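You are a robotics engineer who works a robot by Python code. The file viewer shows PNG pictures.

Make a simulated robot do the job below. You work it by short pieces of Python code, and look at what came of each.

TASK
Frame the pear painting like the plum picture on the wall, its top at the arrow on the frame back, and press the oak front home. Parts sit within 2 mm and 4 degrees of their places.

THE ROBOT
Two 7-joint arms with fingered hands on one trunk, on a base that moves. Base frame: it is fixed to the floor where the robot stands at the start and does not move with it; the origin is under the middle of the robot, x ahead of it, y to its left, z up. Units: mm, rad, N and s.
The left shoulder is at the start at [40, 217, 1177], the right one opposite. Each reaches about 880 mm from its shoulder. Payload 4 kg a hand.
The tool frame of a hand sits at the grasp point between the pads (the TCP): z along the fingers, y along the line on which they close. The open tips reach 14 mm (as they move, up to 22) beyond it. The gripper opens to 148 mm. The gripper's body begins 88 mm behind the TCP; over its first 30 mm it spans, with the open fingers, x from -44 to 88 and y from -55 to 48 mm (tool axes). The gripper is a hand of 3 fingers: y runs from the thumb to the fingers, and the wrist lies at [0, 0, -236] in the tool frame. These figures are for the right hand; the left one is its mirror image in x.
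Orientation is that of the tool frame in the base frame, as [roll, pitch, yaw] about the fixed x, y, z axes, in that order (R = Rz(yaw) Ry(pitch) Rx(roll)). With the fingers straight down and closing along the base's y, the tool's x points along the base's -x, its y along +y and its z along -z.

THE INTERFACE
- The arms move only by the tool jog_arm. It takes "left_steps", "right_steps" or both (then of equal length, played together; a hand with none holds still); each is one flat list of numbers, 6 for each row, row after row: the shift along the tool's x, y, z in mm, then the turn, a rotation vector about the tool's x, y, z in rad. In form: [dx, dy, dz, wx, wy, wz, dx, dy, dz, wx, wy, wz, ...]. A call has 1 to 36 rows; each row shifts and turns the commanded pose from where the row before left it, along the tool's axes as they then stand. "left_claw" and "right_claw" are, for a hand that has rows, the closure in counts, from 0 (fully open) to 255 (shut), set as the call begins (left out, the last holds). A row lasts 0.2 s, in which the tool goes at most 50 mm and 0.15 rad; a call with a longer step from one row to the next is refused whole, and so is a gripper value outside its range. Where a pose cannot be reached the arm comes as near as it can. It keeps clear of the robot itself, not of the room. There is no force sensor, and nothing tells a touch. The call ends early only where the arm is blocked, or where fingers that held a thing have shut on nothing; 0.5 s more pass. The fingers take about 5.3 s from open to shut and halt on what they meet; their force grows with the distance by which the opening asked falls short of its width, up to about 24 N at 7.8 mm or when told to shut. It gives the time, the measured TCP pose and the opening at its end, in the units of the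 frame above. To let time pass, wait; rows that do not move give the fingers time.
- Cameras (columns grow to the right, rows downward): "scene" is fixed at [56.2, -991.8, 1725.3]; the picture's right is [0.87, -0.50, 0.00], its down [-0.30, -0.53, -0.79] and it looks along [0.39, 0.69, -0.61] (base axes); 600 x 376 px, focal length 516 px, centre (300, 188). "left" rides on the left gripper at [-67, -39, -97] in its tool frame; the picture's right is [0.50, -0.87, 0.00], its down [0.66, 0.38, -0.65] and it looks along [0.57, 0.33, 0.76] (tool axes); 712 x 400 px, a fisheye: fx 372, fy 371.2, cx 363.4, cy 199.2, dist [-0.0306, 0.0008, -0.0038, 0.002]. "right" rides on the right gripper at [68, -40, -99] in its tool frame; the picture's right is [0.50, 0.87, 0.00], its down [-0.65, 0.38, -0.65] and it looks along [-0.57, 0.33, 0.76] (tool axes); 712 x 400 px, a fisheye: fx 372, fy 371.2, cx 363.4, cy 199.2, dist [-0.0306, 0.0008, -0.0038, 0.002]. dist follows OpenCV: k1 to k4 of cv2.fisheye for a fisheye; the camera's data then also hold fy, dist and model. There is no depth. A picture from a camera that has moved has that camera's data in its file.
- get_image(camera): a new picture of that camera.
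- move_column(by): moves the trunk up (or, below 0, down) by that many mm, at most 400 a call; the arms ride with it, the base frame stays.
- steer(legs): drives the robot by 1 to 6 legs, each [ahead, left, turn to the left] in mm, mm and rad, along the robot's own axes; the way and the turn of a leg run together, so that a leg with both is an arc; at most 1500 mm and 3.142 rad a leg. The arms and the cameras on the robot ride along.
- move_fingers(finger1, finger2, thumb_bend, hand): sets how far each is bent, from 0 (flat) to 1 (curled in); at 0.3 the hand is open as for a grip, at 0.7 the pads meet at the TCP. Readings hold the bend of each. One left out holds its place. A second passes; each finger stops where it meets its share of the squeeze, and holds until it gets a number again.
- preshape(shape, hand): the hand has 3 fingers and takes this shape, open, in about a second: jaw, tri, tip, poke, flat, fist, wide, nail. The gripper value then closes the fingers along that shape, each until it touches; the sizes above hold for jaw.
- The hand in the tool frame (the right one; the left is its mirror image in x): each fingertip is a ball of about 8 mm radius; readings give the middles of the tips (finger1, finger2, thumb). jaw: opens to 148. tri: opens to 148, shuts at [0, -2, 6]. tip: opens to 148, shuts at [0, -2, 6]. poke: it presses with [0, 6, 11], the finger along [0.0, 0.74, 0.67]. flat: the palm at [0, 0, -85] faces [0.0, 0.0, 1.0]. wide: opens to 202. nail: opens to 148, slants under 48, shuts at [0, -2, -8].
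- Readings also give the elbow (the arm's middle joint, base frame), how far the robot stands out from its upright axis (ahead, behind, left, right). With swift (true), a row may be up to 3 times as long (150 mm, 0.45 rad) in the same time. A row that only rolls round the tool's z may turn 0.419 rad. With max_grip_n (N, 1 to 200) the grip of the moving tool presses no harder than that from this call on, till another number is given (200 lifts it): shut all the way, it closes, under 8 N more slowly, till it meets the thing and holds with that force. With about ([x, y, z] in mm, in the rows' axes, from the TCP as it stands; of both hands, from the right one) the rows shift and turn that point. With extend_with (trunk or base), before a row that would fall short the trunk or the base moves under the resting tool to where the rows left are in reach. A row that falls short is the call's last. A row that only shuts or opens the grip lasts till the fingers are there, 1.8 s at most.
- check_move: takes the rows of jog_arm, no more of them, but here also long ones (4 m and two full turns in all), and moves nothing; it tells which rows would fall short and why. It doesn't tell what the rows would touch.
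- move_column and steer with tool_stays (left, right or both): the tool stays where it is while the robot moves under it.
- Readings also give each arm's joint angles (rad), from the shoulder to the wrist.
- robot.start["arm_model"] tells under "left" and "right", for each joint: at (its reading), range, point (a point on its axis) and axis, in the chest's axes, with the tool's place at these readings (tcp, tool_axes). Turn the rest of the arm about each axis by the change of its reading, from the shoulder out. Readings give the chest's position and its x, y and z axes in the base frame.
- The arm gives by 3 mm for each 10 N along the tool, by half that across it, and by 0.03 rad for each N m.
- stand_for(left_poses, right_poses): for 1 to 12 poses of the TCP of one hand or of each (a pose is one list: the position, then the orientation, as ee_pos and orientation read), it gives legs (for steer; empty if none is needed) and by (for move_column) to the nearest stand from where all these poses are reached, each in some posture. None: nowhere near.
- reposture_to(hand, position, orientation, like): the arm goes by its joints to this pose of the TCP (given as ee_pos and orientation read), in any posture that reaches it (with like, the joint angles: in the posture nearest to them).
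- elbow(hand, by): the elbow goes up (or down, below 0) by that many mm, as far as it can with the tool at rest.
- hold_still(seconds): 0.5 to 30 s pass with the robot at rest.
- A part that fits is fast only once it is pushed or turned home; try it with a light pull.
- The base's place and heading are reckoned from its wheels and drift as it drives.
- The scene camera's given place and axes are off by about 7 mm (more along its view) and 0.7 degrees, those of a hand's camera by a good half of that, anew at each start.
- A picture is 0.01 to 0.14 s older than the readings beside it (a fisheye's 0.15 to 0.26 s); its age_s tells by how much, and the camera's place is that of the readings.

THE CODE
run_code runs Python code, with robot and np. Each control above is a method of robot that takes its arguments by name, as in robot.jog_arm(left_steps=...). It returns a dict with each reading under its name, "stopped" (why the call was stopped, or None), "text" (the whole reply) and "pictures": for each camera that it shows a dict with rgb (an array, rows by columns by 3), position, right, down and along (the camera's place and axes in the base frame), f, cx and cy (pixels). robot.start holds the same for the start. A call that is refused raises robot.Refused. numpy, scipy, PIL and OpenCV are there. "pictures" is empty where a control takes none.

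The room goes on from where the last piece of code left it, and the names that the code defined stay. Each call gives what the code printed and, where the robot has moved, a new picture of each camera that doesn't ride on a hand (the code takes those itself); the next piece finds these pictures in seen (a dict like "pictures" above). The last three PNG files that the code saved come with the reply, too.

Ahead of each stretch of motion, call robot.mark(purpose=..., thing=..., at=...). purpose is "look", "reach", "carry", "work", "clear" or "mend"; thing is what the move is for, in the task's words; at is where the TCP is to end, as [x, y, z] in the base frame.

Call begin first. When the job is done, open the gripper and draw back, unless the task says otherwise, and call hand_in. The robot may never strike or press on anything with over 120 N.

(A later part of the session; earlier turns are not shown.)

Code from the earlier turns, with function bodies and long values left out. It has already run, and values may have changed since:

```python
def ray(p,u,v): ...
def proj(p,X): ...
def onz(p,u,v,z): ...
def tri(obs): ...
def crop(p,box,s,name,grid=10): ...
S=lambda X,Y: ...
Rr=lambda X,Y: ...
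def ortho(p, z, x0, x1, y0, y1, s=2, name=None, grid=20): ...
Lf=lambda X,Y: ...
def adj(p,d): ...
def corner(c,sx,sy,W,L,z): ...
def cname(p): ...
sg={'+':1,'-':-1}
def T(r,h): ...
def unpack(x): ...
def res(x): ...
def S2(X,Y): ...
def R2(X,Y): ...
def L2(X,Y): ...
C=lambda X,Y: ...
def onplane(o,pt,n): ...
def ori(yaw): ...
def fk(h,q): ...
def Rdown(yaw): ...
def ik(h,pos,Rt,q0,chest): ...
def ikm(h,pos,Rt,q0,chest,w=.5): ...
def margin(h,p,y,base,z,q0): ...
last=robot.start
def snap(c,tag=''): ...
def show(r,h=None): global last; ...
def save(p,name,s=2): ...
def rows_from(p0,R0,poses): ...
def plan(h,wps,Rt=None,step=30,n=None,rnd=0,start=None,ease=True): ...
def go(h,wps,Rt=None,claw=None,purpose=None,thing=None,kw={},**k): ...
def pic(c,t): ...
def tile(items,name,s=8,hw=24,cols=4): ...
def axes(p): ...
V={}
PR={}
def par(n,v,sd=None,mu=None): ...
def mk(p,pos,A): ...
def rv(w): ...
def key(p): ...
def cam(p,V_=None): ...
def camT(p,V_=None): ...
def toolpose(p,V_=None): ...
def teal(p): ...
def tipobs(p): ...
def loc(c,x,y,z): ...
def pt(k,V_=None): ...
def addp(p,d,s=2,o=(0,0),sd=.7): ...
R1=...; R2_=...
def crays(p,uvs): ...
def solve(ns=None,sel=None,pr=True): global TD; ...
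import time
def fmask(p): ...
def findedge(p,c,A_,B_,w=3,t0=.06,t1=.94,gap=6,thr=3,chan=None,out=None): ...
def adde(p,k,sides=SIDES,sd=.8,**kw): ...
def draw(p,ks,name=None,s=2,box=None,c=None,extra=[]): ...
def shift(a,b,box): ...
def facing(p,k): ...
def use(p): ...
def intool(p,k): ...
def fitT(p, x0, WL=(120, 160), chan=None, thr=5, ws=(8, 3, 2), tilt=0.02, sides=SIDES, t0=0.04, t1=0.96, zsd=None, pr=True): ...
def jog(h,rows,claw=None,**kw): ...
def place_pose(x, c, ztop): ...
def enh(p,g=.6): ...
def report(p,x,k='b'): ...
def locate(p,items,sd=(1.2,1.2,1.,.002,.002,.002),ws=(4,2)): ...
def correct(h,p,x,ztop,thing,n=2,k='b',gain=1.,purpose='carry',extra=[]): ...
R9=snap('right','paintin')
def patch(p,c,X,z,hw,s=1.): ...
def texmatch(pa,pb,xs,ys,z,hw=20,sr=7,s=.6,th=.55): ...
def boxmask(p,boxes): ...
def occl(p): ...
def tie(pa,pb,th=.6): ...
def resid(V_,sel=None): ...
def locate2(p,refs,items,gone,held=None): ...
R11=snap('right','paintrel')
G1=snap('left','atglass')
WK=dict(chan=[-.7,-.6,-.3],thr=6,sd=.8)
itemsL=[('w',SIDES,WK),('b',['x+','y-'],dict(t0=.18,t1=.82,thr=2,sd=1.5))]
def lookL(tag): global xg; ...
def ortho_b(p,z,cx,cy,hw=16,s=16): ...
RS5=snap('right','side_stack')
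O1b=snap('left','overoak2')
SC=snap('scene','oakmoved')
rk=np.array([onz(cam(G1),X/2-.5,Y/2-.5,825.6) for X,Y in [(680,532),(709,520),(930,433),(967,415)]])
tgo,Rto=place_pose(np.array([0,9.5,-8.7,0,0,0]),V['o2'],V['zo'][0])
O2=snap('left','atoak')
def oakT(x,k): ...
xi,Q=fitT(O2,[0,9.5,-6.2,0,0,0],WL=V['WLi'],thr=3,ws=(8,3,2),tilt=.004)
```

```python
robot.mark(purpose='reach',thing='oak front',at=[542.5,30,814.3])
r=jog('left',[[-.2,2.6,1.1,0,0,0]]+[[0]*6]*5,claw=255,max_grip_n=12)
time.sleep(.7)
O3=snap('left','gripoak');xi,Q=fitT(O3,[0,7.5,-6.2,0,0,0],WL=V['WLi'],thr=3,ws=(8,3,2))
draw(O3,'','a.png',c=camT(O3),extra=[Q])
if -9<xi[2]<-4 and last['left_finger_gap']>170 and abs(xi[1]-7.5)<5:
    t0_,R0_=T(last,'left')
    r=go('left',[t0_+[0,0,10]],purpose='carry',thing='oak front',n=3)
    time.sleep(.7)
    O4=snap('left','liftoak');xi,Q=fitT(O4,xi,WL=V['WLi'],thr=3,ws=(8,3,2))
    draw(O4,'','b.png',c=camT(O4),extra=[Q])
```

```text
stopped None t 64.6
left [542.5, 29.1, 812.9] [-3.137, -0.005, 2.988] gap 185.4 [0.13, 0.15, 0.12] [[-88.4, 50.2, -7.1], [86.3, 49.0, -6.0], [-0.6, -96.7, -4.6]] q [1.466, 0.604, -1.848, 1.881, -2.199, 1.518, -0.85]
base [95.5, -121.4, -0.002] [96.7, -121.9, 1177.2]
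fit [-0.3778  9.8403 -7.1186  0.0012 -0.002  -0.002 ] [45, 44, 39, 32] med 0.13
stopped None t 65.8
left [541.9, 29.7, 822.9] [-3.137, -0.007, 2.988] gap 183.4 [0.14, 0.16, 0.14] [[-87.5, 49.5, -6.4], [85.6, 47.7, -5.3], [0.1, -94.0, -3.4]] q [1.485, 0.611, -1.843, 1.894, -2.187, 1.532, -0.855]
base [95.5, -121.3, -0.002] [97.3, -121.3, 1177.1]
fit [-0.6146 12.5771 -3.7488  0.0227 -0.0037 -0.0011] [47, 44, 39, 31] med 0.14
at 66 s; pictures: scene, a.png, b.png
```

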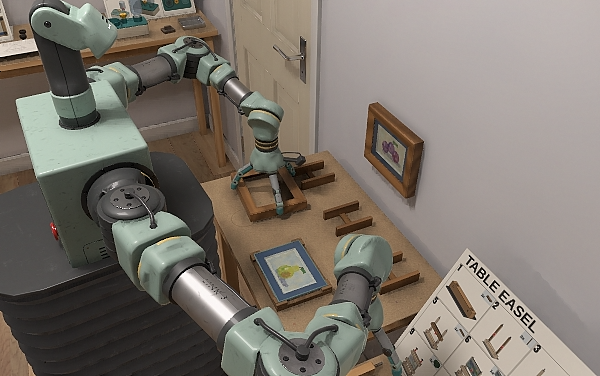

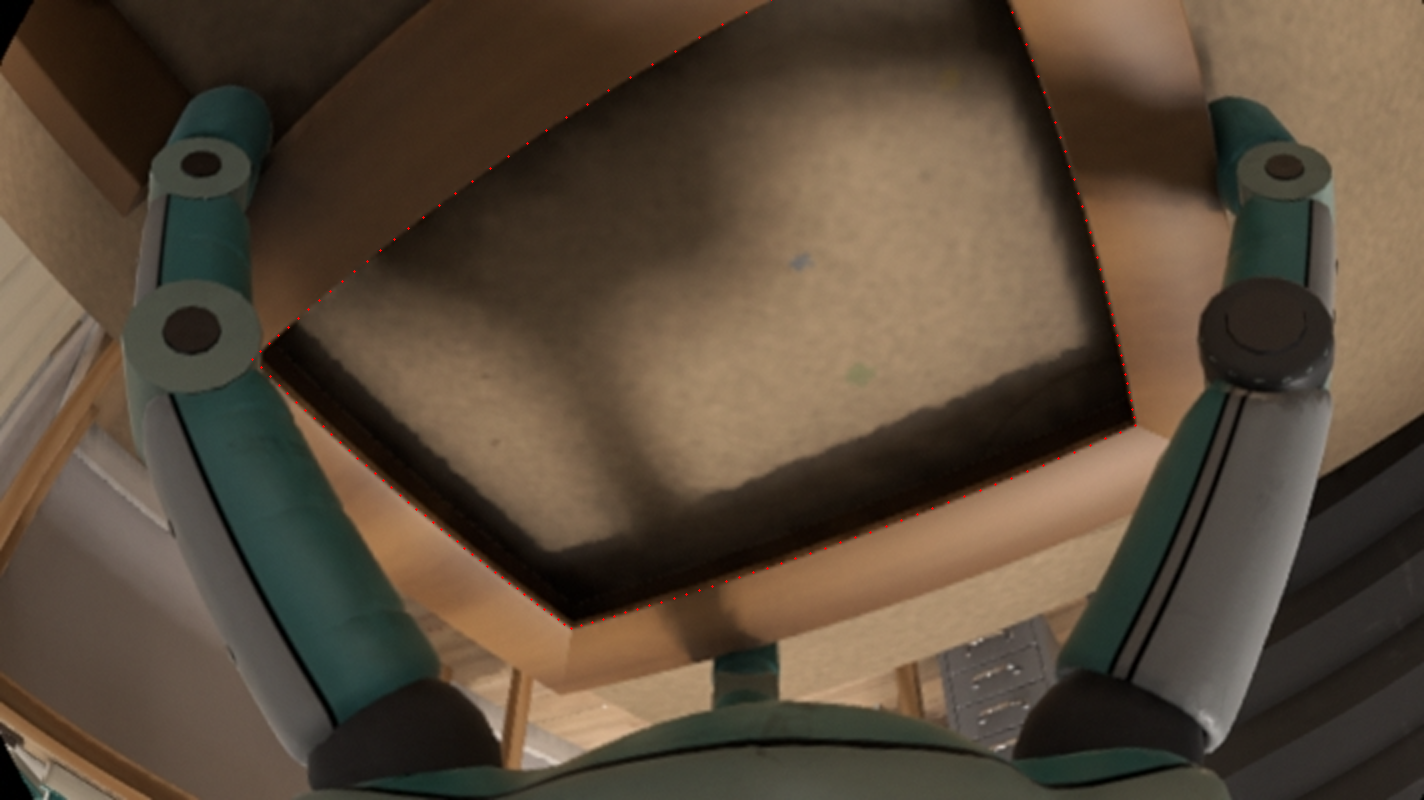

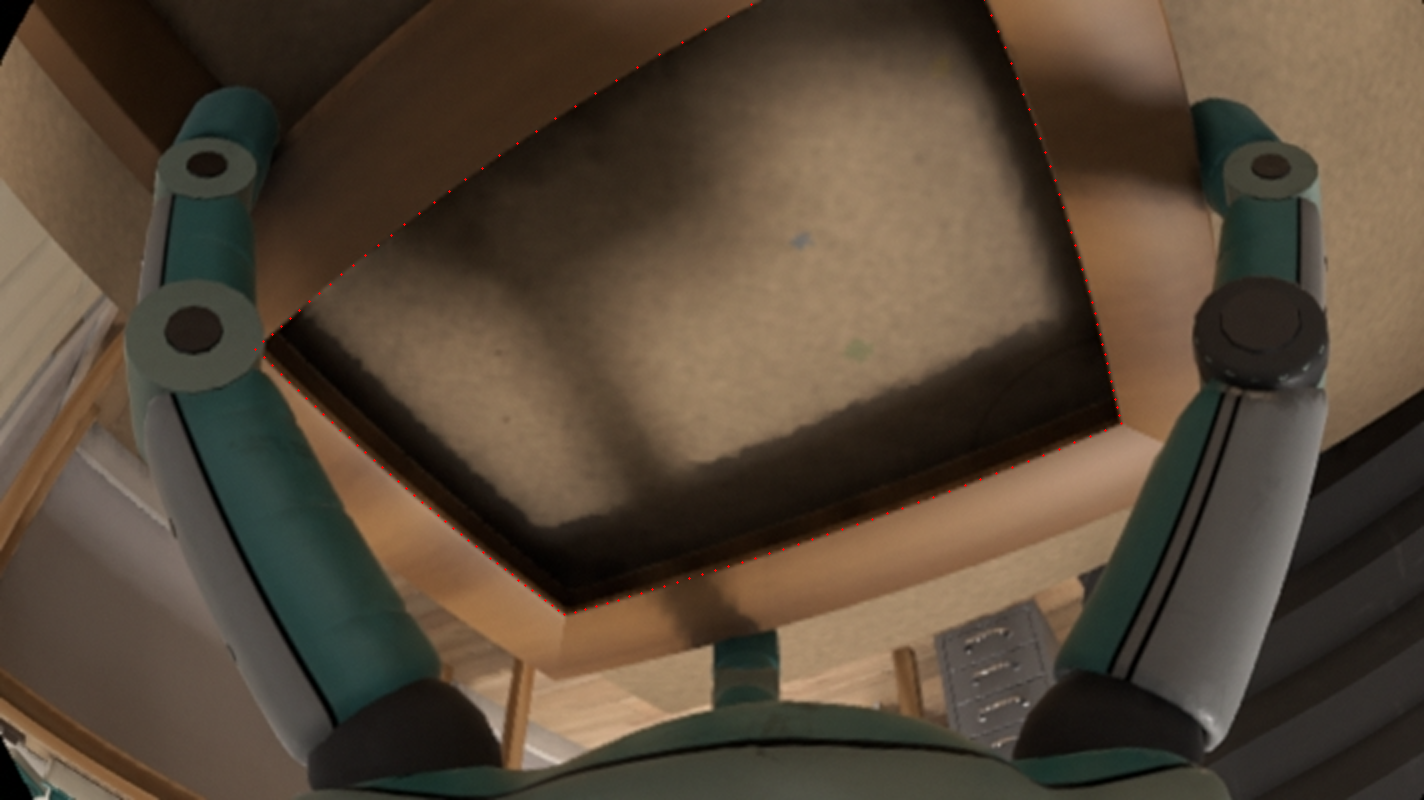

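```python
O4b=snap('left','liftoak2');x1,Q=fitT(O4b,xi,WL=V['WLi'],thr=3,ws=(8,3,2))
r=robot.hold_still(seconds=1.0);show(r,'left')
O4c=snap('left','liftoak3');x2,Q=fitT(O4c,xi,WL=V['WLi'],thr=3,ws=(8,3,2))
print(shift(O4,O4b,(260,285,310,335)),shift(O4b,O4c,(260,285,310,335)),shift(O4,O4b,(535,190,575,225)),shift(O4b,O4c,(535,190,575,225)))
save(enh(O4c,.55),'a.png')
```

```text
fit [-0.6108 12.5711 -3.748   0.0226 -0.0037 -0.0011] [47, 44, 39, 31] med 0.14
stopped None t 66.8
left [541.8, 29.4, 822.8] [-3.137, -0.007, 2.991] gap 181.9 [0.14, 0.17, 0.14] [[-87.5, 49.5, -6.4], [86.1, 47.6, -4.0], [0.6, -95.1, -2.5]] q [1.485, 0.609, -1.843, 1.894, -2.187, 1.532, -0.853]
base [95.5, -121.3, -0.002] [97.3, -121.3, 1177.2]
fit [-0.7778 12.6966 -3.472   0.0249 -0.0064  0.0006] [47, 45, 39, 31] med 0.14
[-0.0013  0.0028] [-0.416  -1.1442] [0.0005 0.0005] [-0.7704 -0.3935]
at 67 s; pictures: scene, a.png
```

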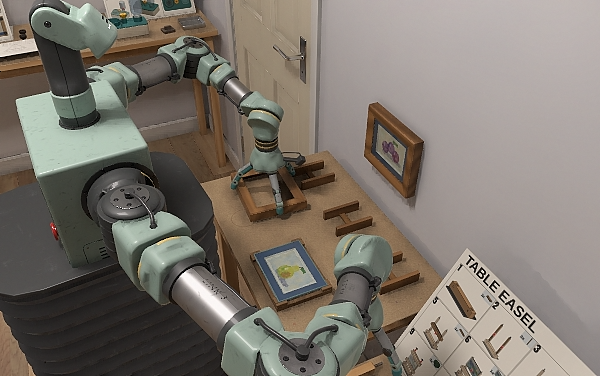

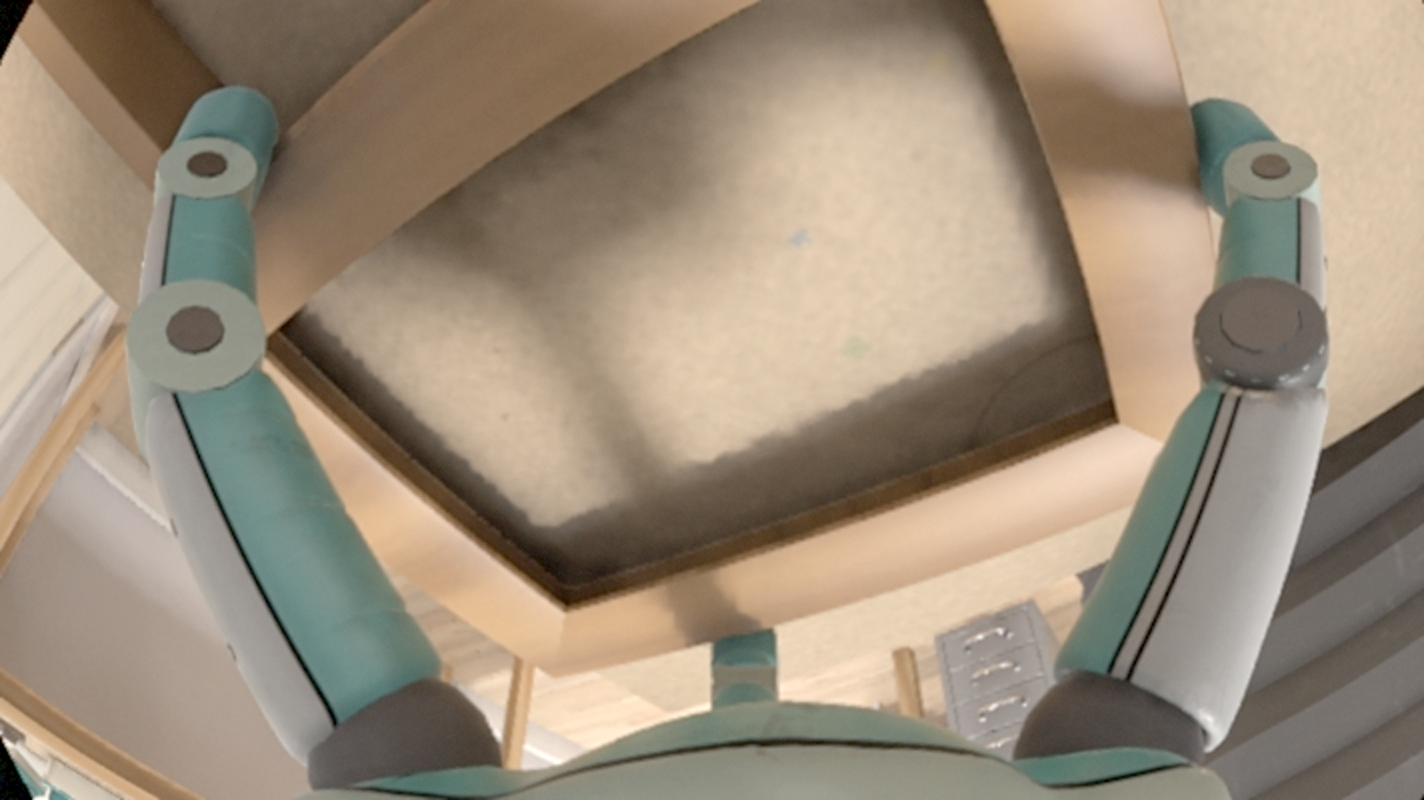

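```python
r=robot.hold_still(seconds=1.5);show(r,'left')
O4d=snap('left','liftoak4');x3,Q=fitT(O4d,xi,WL=V['WLi'],thr=3,ws=(8,3,2))
print(shift(O4c,O4d,(260,285,310,335)),shift(O4c,O4d,(535,190,575,225)))
```

```text
stopped None t 68.3
left [541.8, 29.3, 822.8] [-3.137, -0.007, 2.991] gap 183.7 [0.14, 0.16, 0.13] [[-87.2, 50.2, -6.3], [85.1, 48.2, -5.0], [0.6, -95.1, -2.5]] q [1.485, 0.609, -1.843, 1.894, -2.187, 1.532, -0.853]
base [95.5, -121.3, -0.002] [97.3, -121.3, 1177.2]
fit [-0.6769 12.5588 -3.5609  0.0279 -0.0062 -0.0008] [46, 44, 39, 31] med 0.13
[ 0.5193 -0.0149] [0.7481 0.2998]
at 68 s; pictures: scene
```

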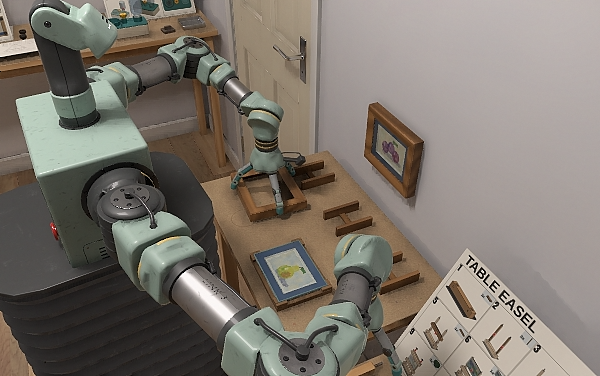

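```python
xi=x3;V['B']=np.r_[loc(V['b'],0,.35,0)[:2],V['b'][2]]
tgt,Rt=place_pose(xi,V['B'],846.5);print(tgt);t0_,R0_=T(last,'left')
wps=[t0_+[-6,-16,24],t0_+[-18,-55,30],tgt+[6,20,10],tgt]
r=go('left',wps,Rt,purpose='carry',thing='oak front',step=17,rnd=6)
time.sleep(.6)
O5=snap('left','oakover');RS6=snap('right','side_oak')
xi,Q=fitT(O5,xi,WL=V['WLi'],thr=3,ws=(4,3,2),chan=[1,0,-.3])
use(O5);draw(O5,'wKW','a.png');draw(O5,'','b.png',c=camT(O5),extra=[Q]);crop(enh(RS6,.8),(390,220,600,400),5,'c.png')
```

```text
[ 451.2177 -266.5465  842.5943]
stopped None t 73.1
left [450.0, -264.8, 842.1] [3.113, -0.005, 3.041] gap 184.1 [0.15, 0.16, 0.11] [[-87.2, 50.2, -6.3], [85.3, 48.7, -3.4], [-0.9, -95.6, -4.1]] q [1.447, -0.171, -1.756, 1.616, -2.227, 1.73, -0.391]
base [95.5, -121.3, -0.002] [95.9, -124.1, 1176.3]
fit [-0.5136 12.2842 -3.6155  0.0314 -0.0074 -0.0006] [48, 41, 38, 32] med 0.14
at 73 s; pictures: scene, a.png, b.png, c.png
```

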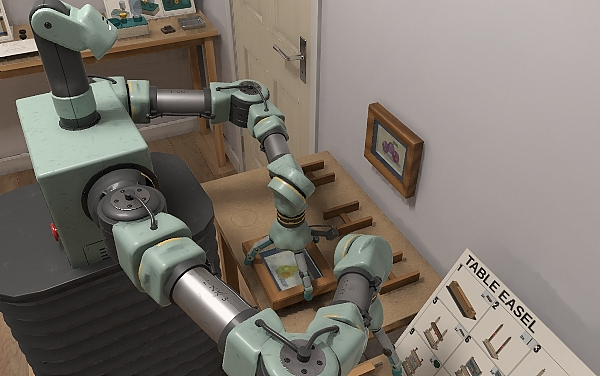

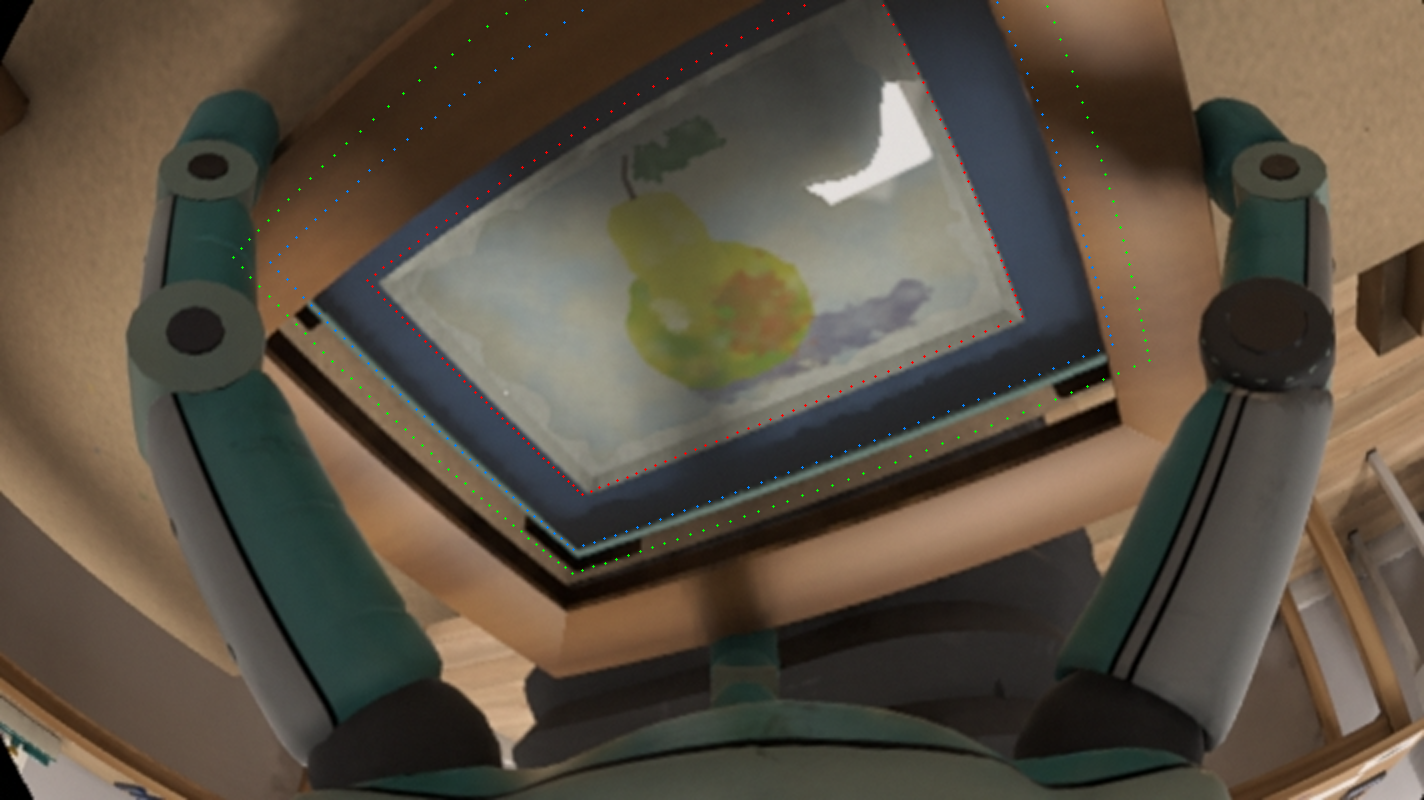

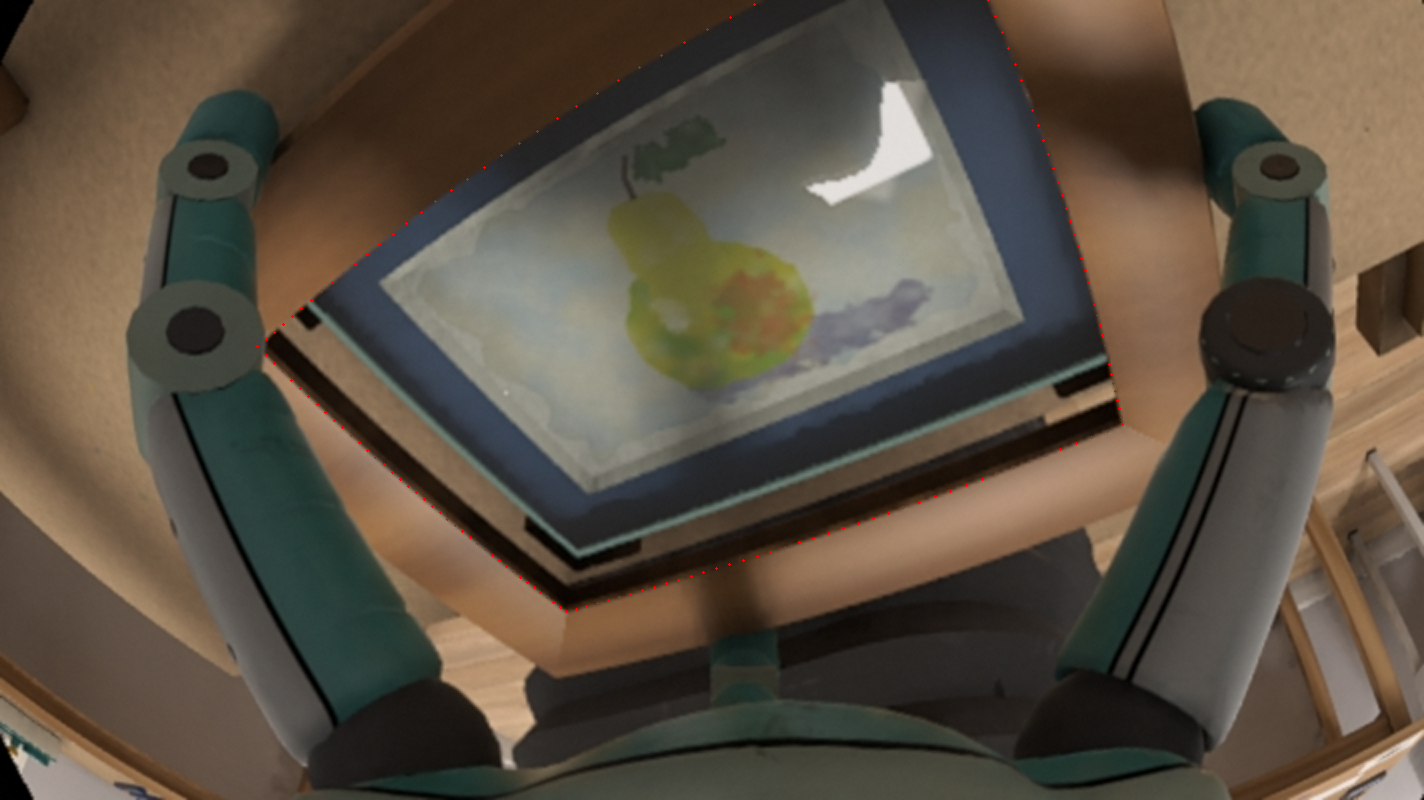

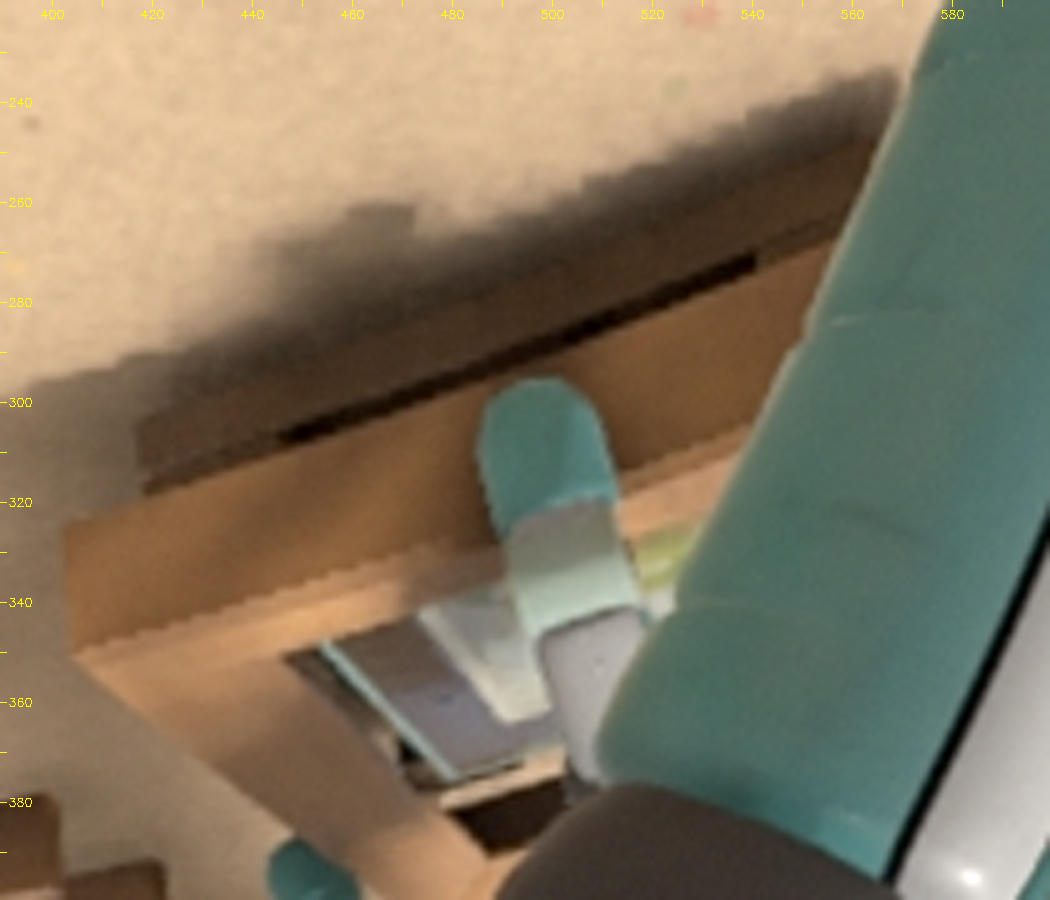

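```python
locate(O5,itemsL[:1],sd=(3,3,3,.004,.004,.004),ws=(9,3,2));report(O5,xi,'B')
def oakW(p,x,W,L,dz):
    t,Rm=toolpose(p);return [t+Rm@(x[:3]+rv(x[3:])@np.array([-sg[e[0]]*W/2,sg[e[1]]*L/2,dz])) for e in('--','-+','++','+-')]
# side camera located on table texture + back
RS5['gone']='pmgo';locate2(RS5,[R9,R11,R2_,R1],[('c',['y-'],dict(thr=2,chan=[.6,.6,.6],sd=1.5)),('w',['y-','x+','y+'],WK)],'pmgo')
print(shift(RS5,RS6,(300,200,520,235)))
cS=cam(RS5);cS['rgb']=RS6['rgb']
draw(enh(RS6,.8),'','c.png',5,(390,220,600,400),c=cS,extra=[oakW(O5,xi,*V['WLo'],21.8),oakW(O5,xi,*V['WLi'],0),oakW(O5,xi,*V['WLo'],-2.5)])
draw(enh(O5,.7),'wK','a.png',extra=[oakW(O5,xi,138,178,21.8)]);
```

```text
cost 55.230527429997174 383
cost 55.269911096516786 384
N_left_oakover [2.9628 0.0748 1.4835 0.0014 0.0003 0.004 ] +- [0.269 0.394 0.383 0.003 0.002 0.001]
cost 55.442339735805945 384
[('w--', 'w-+', 39), ('w+-', 'w++', 47), ('w--', 'w+-', 30), ('w-+', 'w++', 24)]
part centre [ 452.8212 -253.1364  846.468 ] off in back axes [-0.3726  1.0474] rot [-0.003  -0.0018 -0.0005] tool [ 451.1343 -265.2068  842.5059]
tie paintin side_stack 31
tie paintrel side_stack 18
tie overback_wide side_stack 40
tie stand side_stack 59
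cost 91.94944846048054 546
tie paintin side_stack 31
tie paintrel side_stack 18
tie overback_wide side_stack 39
tie stand side_stack 57
N_right_side_stack [-0.39   -0.581   0.1489  0.0008  0.0008  0.0007] +- [0.208 0.16  0.194 0.001 0.001 0.001]
cost 86.34414539458606 589
[('c--', 'c+-', 22), ('w--', 'w+-', 15), ('w+-', 'w++', 8), ('w-+', 'w++', 4)]
[-0.0211 -0.0778]
at 73 s; pictures: c.png, a.png
```

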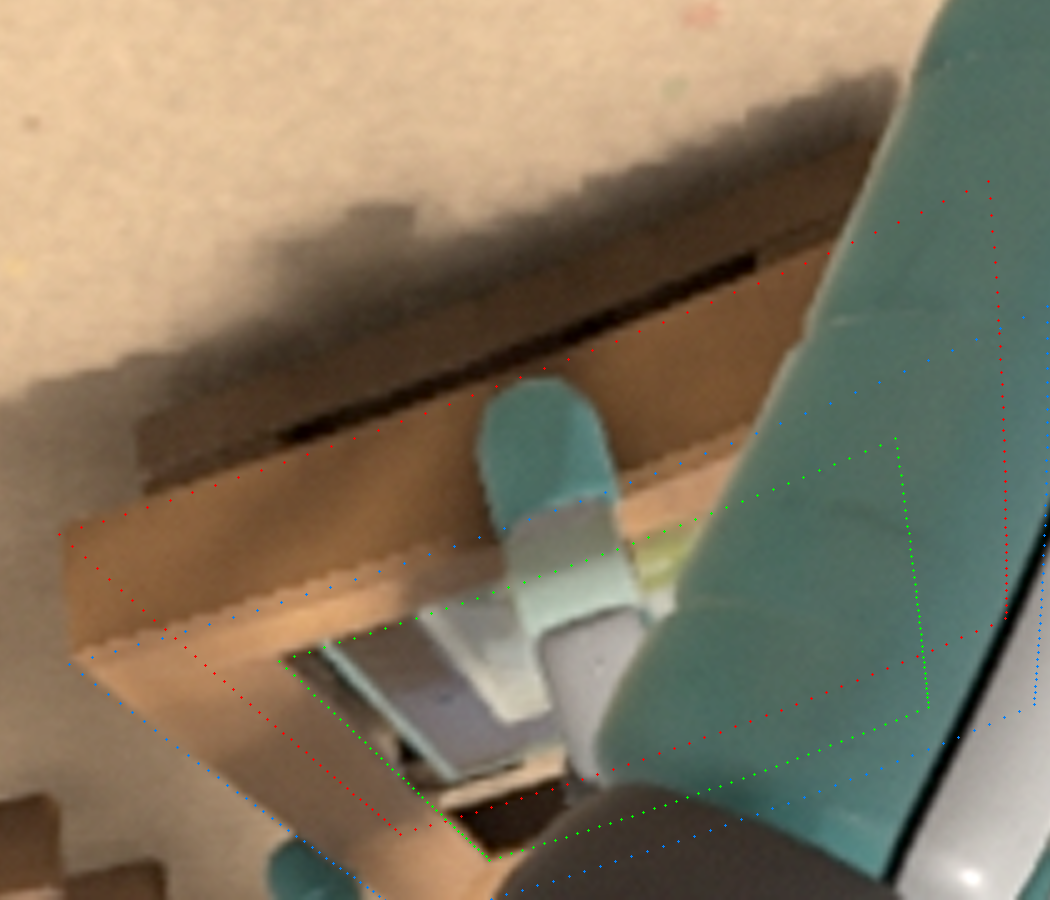

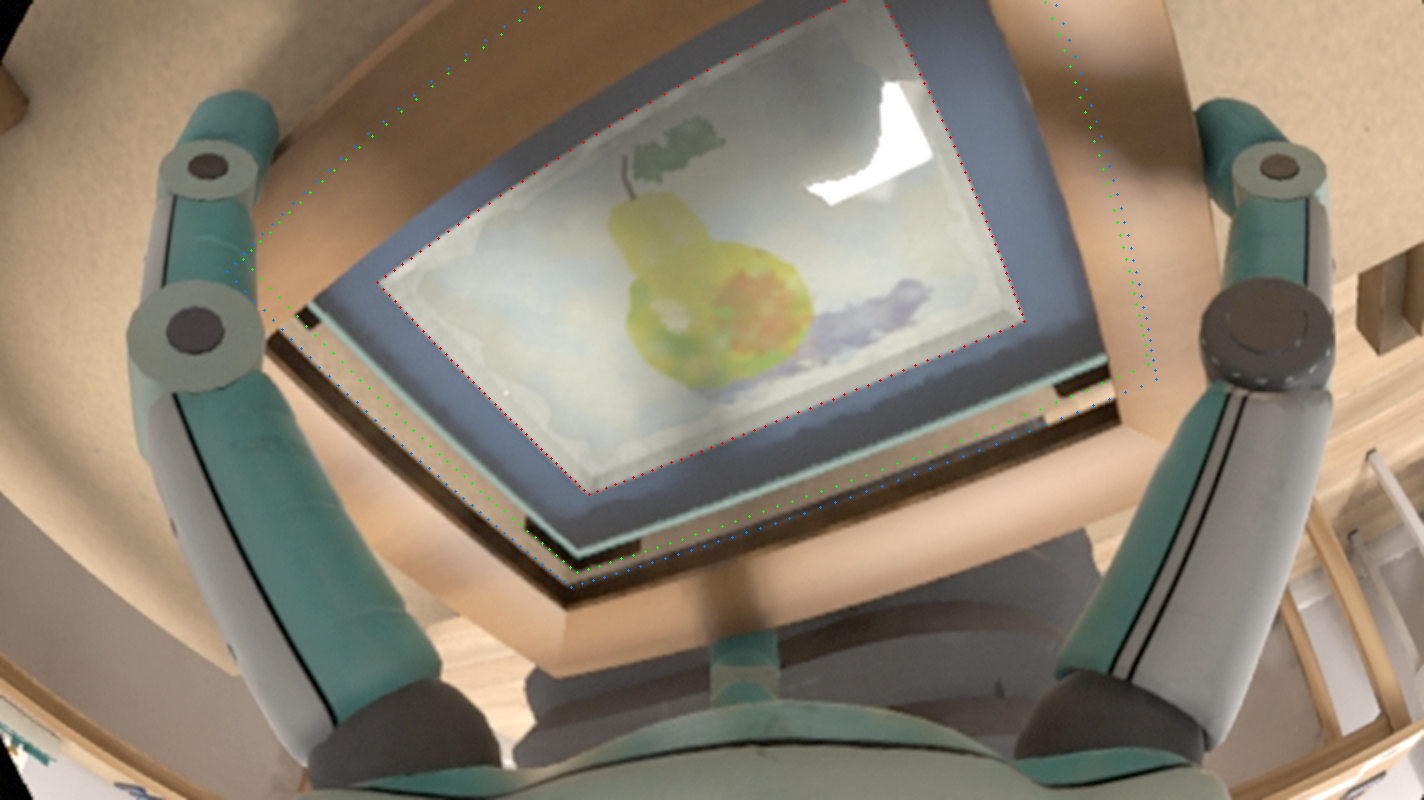

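```python
def wrow(h,d,w=(0,0,0)):
    Rm=T(last,h)[1];Rb=rv([0,0,V['b'][2]]);return list(Rm.T@Rb@np.array(d,float))+list(Rm.T@Rb@np.array(w,float))
def lookO(tag,x0=None,ws=(5,3,2)):
    global xi
    time.sleep(.4);p=snap('left',tag);q=snap('right','side_'+tag)
    xi,Q=fitT(p,xi if x0 is None else x0,WL=V['WLi'],thr=3,ws=ws,chan=[1,0,-.3],tilt=.1)
    locate(p,itemsL[:1],sd=(3,3,3,.004,.004,.004),ws=(9,3,2));report(p,xi,'B')
    draw(enh(p,.75),'wK','a.png',extra=[oakW(p,xi,*V['WLi'],0)])
    draw(enh(q,.8),'','c.png',5,(390,220,600,400),c=cS,extra=[oakW(p,xi,*V['WLo'],21.8)]);print('side shift',shift(RS5,q,(300,200,500,232)))
    return p
robot.mark(purpose='carry',thing='oak front',at=[451.5,-266,824])
r=jog('left',[wrow('left',[.5,-.7,-1.7]),wrow('left',[0,0,-1.6])])
O6=lookO('oakover2')
```

```text
stopped None t 74.2
left [452.0, -266.7, 839.1] [3.113, -0.005, 3.041] gap 184.5 [0.15, 0.16, 0.1] [[-87.2, 50.2, -6.3], [85.3, 48.7, -3.4], [-0.9, -95.6, -4.1]] q [1.442, -0.175, -1.761, 1.604, -2.229, 1.723, -0.394]
base [95.5, -121.3, -0.002] [95.9, -124.2, 1176.3]
fit [-0.5009 12.3822 -3.5379  0.0317 -0.0067 -0.0019] [49, 41, 39, 32] med 0.16
cost 77.28462283548384 394
cost 56.22292713943378 397
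N_left_oakover2 [ 1.9487 -0.4524  0.1358  0.0004  0.0003  0.0022] +- [0.251 0.374 0.382 0.002 0.002 0.001]
cost 56.02062322257568 397
[('w--', 'w-+', 39), ('w+-', 'w++', 48), ('w--', 'w+-', 30), ('w-+', 'w++', 24)]
part centre [ 454.0852 -254.4232  843.1554] off in back axes [ 1.0066 -0.1151] rot [-0.0027  0.0002  0.0008] tool [ 452.3968 -266.5927  839.2643]
side shift [ 0.0166 -0.0319]
at 74 s; pictures: scene, a.png, c.png
```

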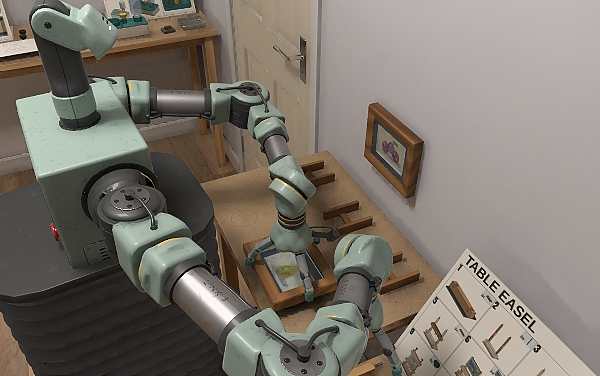

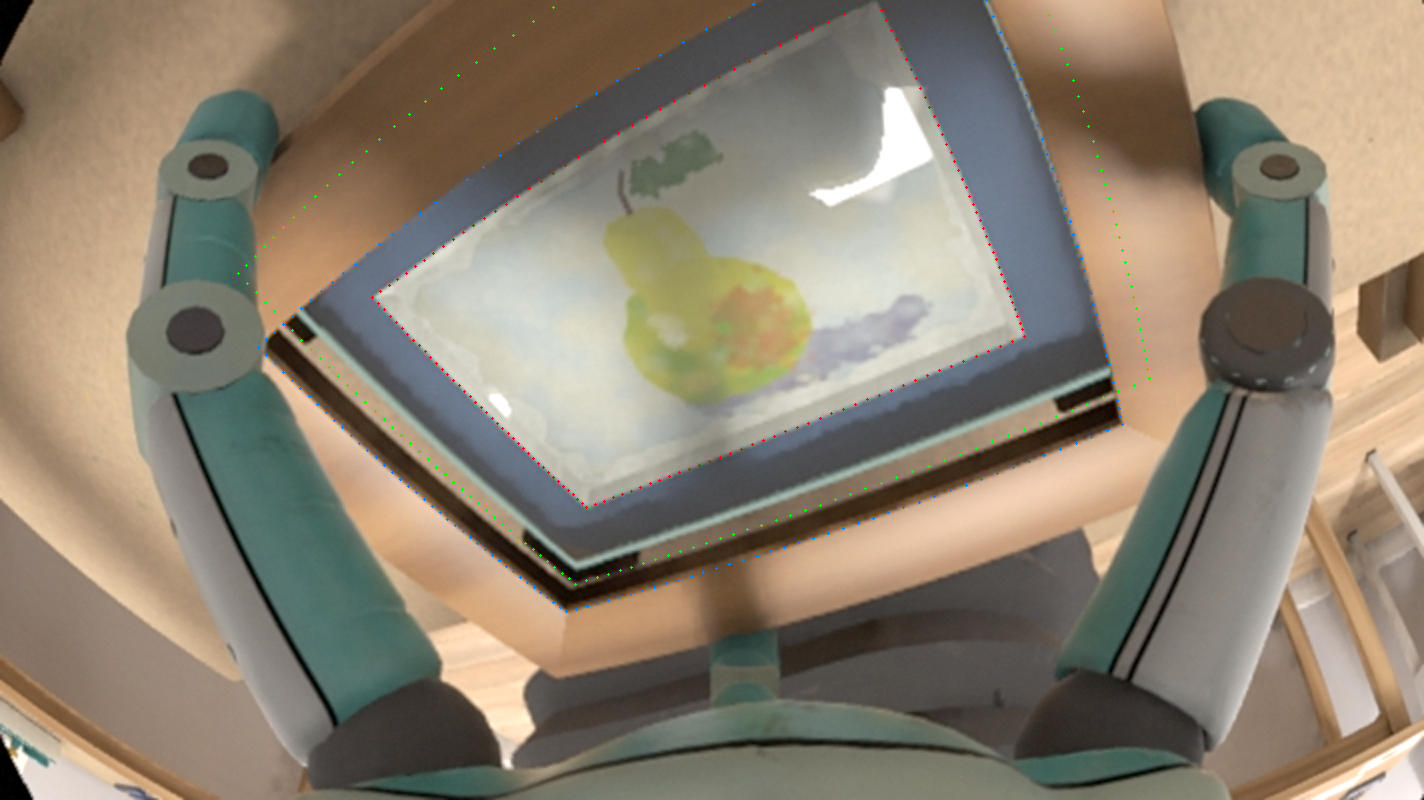

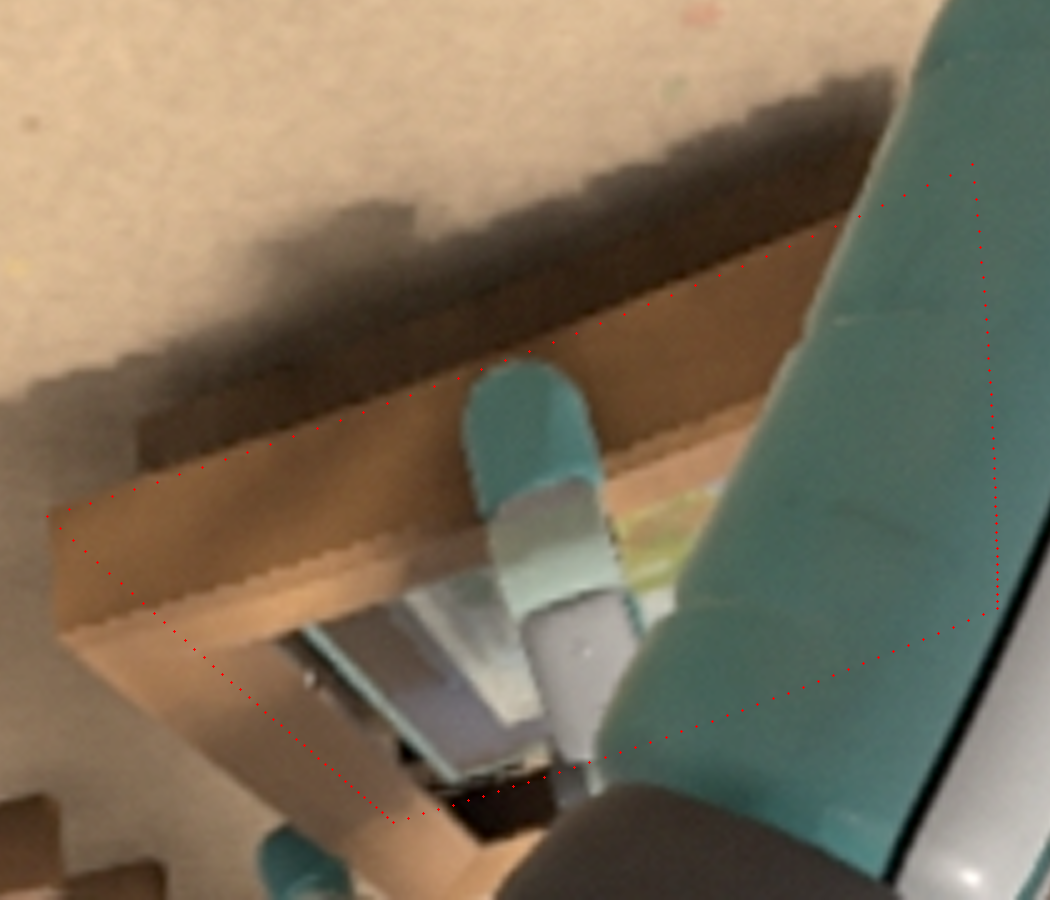

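```python
r=jog('left',[wrow('left',[-.9,.2,0])]+[wrow('left',[0,0,-1.5])]*3)
O7=lookO('oakin')
```

```text
stopped None t 75.6
left [450.7, -266.5, 833.5] [3.112, -0.003, 3.044] gap 184.3 [0.14, 0.16, 0.11] [[-87.2, 50.2, -6.3], [84.3, 48.0, -4.2], [-0.4, -96.6, -4.0]] q [1.433, -0.178, -1.768, 1.602, -2.234, 1.717, -0.389]
base [95.5, -121.3, -0.002] [96.0, -124.2, 1176.3]
fit [-0.5995 12.2548 -3.7926  0.0367 -0.0088 -0.0018] [48, 41, 39, 32] med 0.14
cost 171.5814711230908 407
cost 56.86854102695236 405
N_left_oakin [ 1.9066 -0.1167  0.4017  0.0008  0.001   0.002 ] +- [0.235 0.352 0.373 0.002 0.002 0.001]
cost 56.64775732012803 406
[('w--', 'w-+', 39), ('w+-', 'w++', 49), ('w--', 'w+-', 31), ('w-+', 'w++', 25)]
part centre [ 453.0128 -255.0055  838.5963] off in back axes [-0.0064 -0.7954] rot [-0.0091 -0.003   0.0018] tool [ 451.2575 -267.0383  834.4666]
side shift [-0.1649 -0.0846]
at 76 s; pictures: scene, a.png, c.png
```

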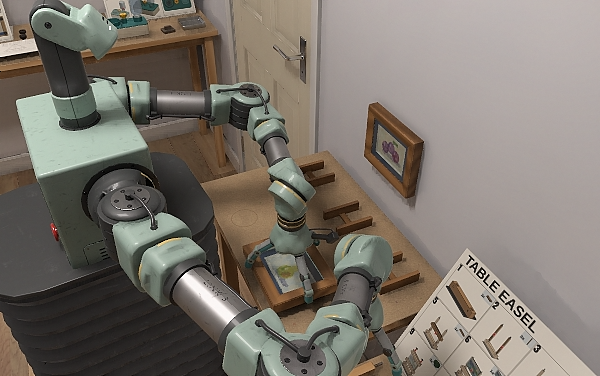

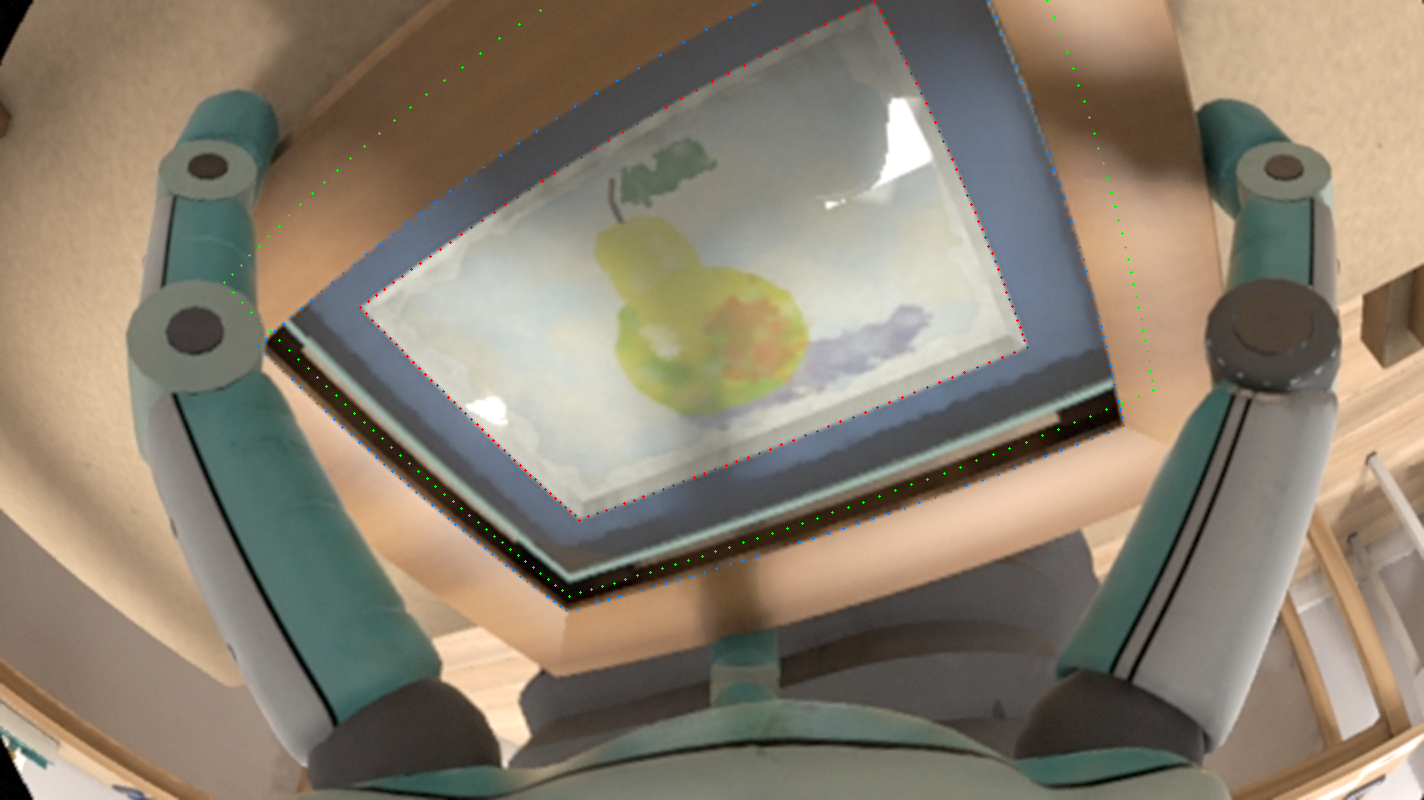

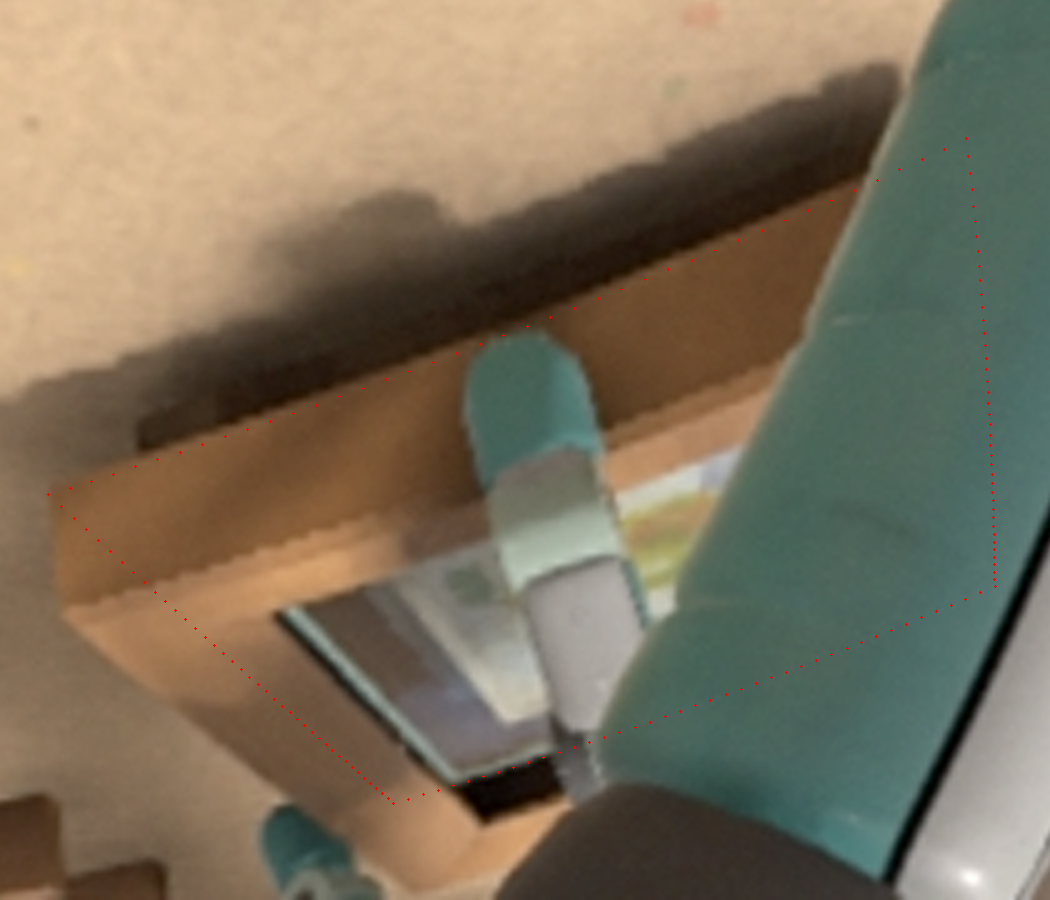

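```python
r=jog('left',[wrow('left',[0,.3,-2],[.003,0,0])]*2+[wrow('left',[0,0,-2])]*4)
O8=lookO('oakin2')
```

```text
stopped None t 77.5
left [450.3, -265.3, 822.4] [3.107, -0.002, 3.044] gap 184.6 [0.14, 0.17, 0.11] [[-86.9, 49.1, -6.0], [84.3, 48.0, -4.2], [-0.4, -96.6, -4.0]] q [1.415, -0.183, -1.787, 1.59, -2.246, 1.705, -0.384]
base [95.5, -121.3, -0.002] [96.2, -124.3, 1176.3]
fit [-0.7944 11.9127 -3.5602  0.0264 -0.0065 -0.0002] [47, 49, 39, 31] med 0.12
cost 139.5185155592875 421
cost 58.01141500718721 421
N_left_oakin2 [ 2.4828 -0.2196  0.5232 -0.0003  0.0002  0.0012] +- [0.188 0.303 0.346 0.002 0.002 0.001]
cost 57.87396118565638 421
[('w--', 'w-+', 41), ('w+-', 'w++', 53), ('w--', 'w+-', 33), ('w-+', 'w++', 26)]
part centre [ 453.1105 -254.3689  826.9521] off in back axes [ 0.0311 -0.1525] rot [ 0.0094 -0.0049  0.0009] tool [ 451.2133 -266.0189  822.9651]
side shift [0.0216 0.015 ]
at 77 s; pictures: scene, a.png, c.png
```

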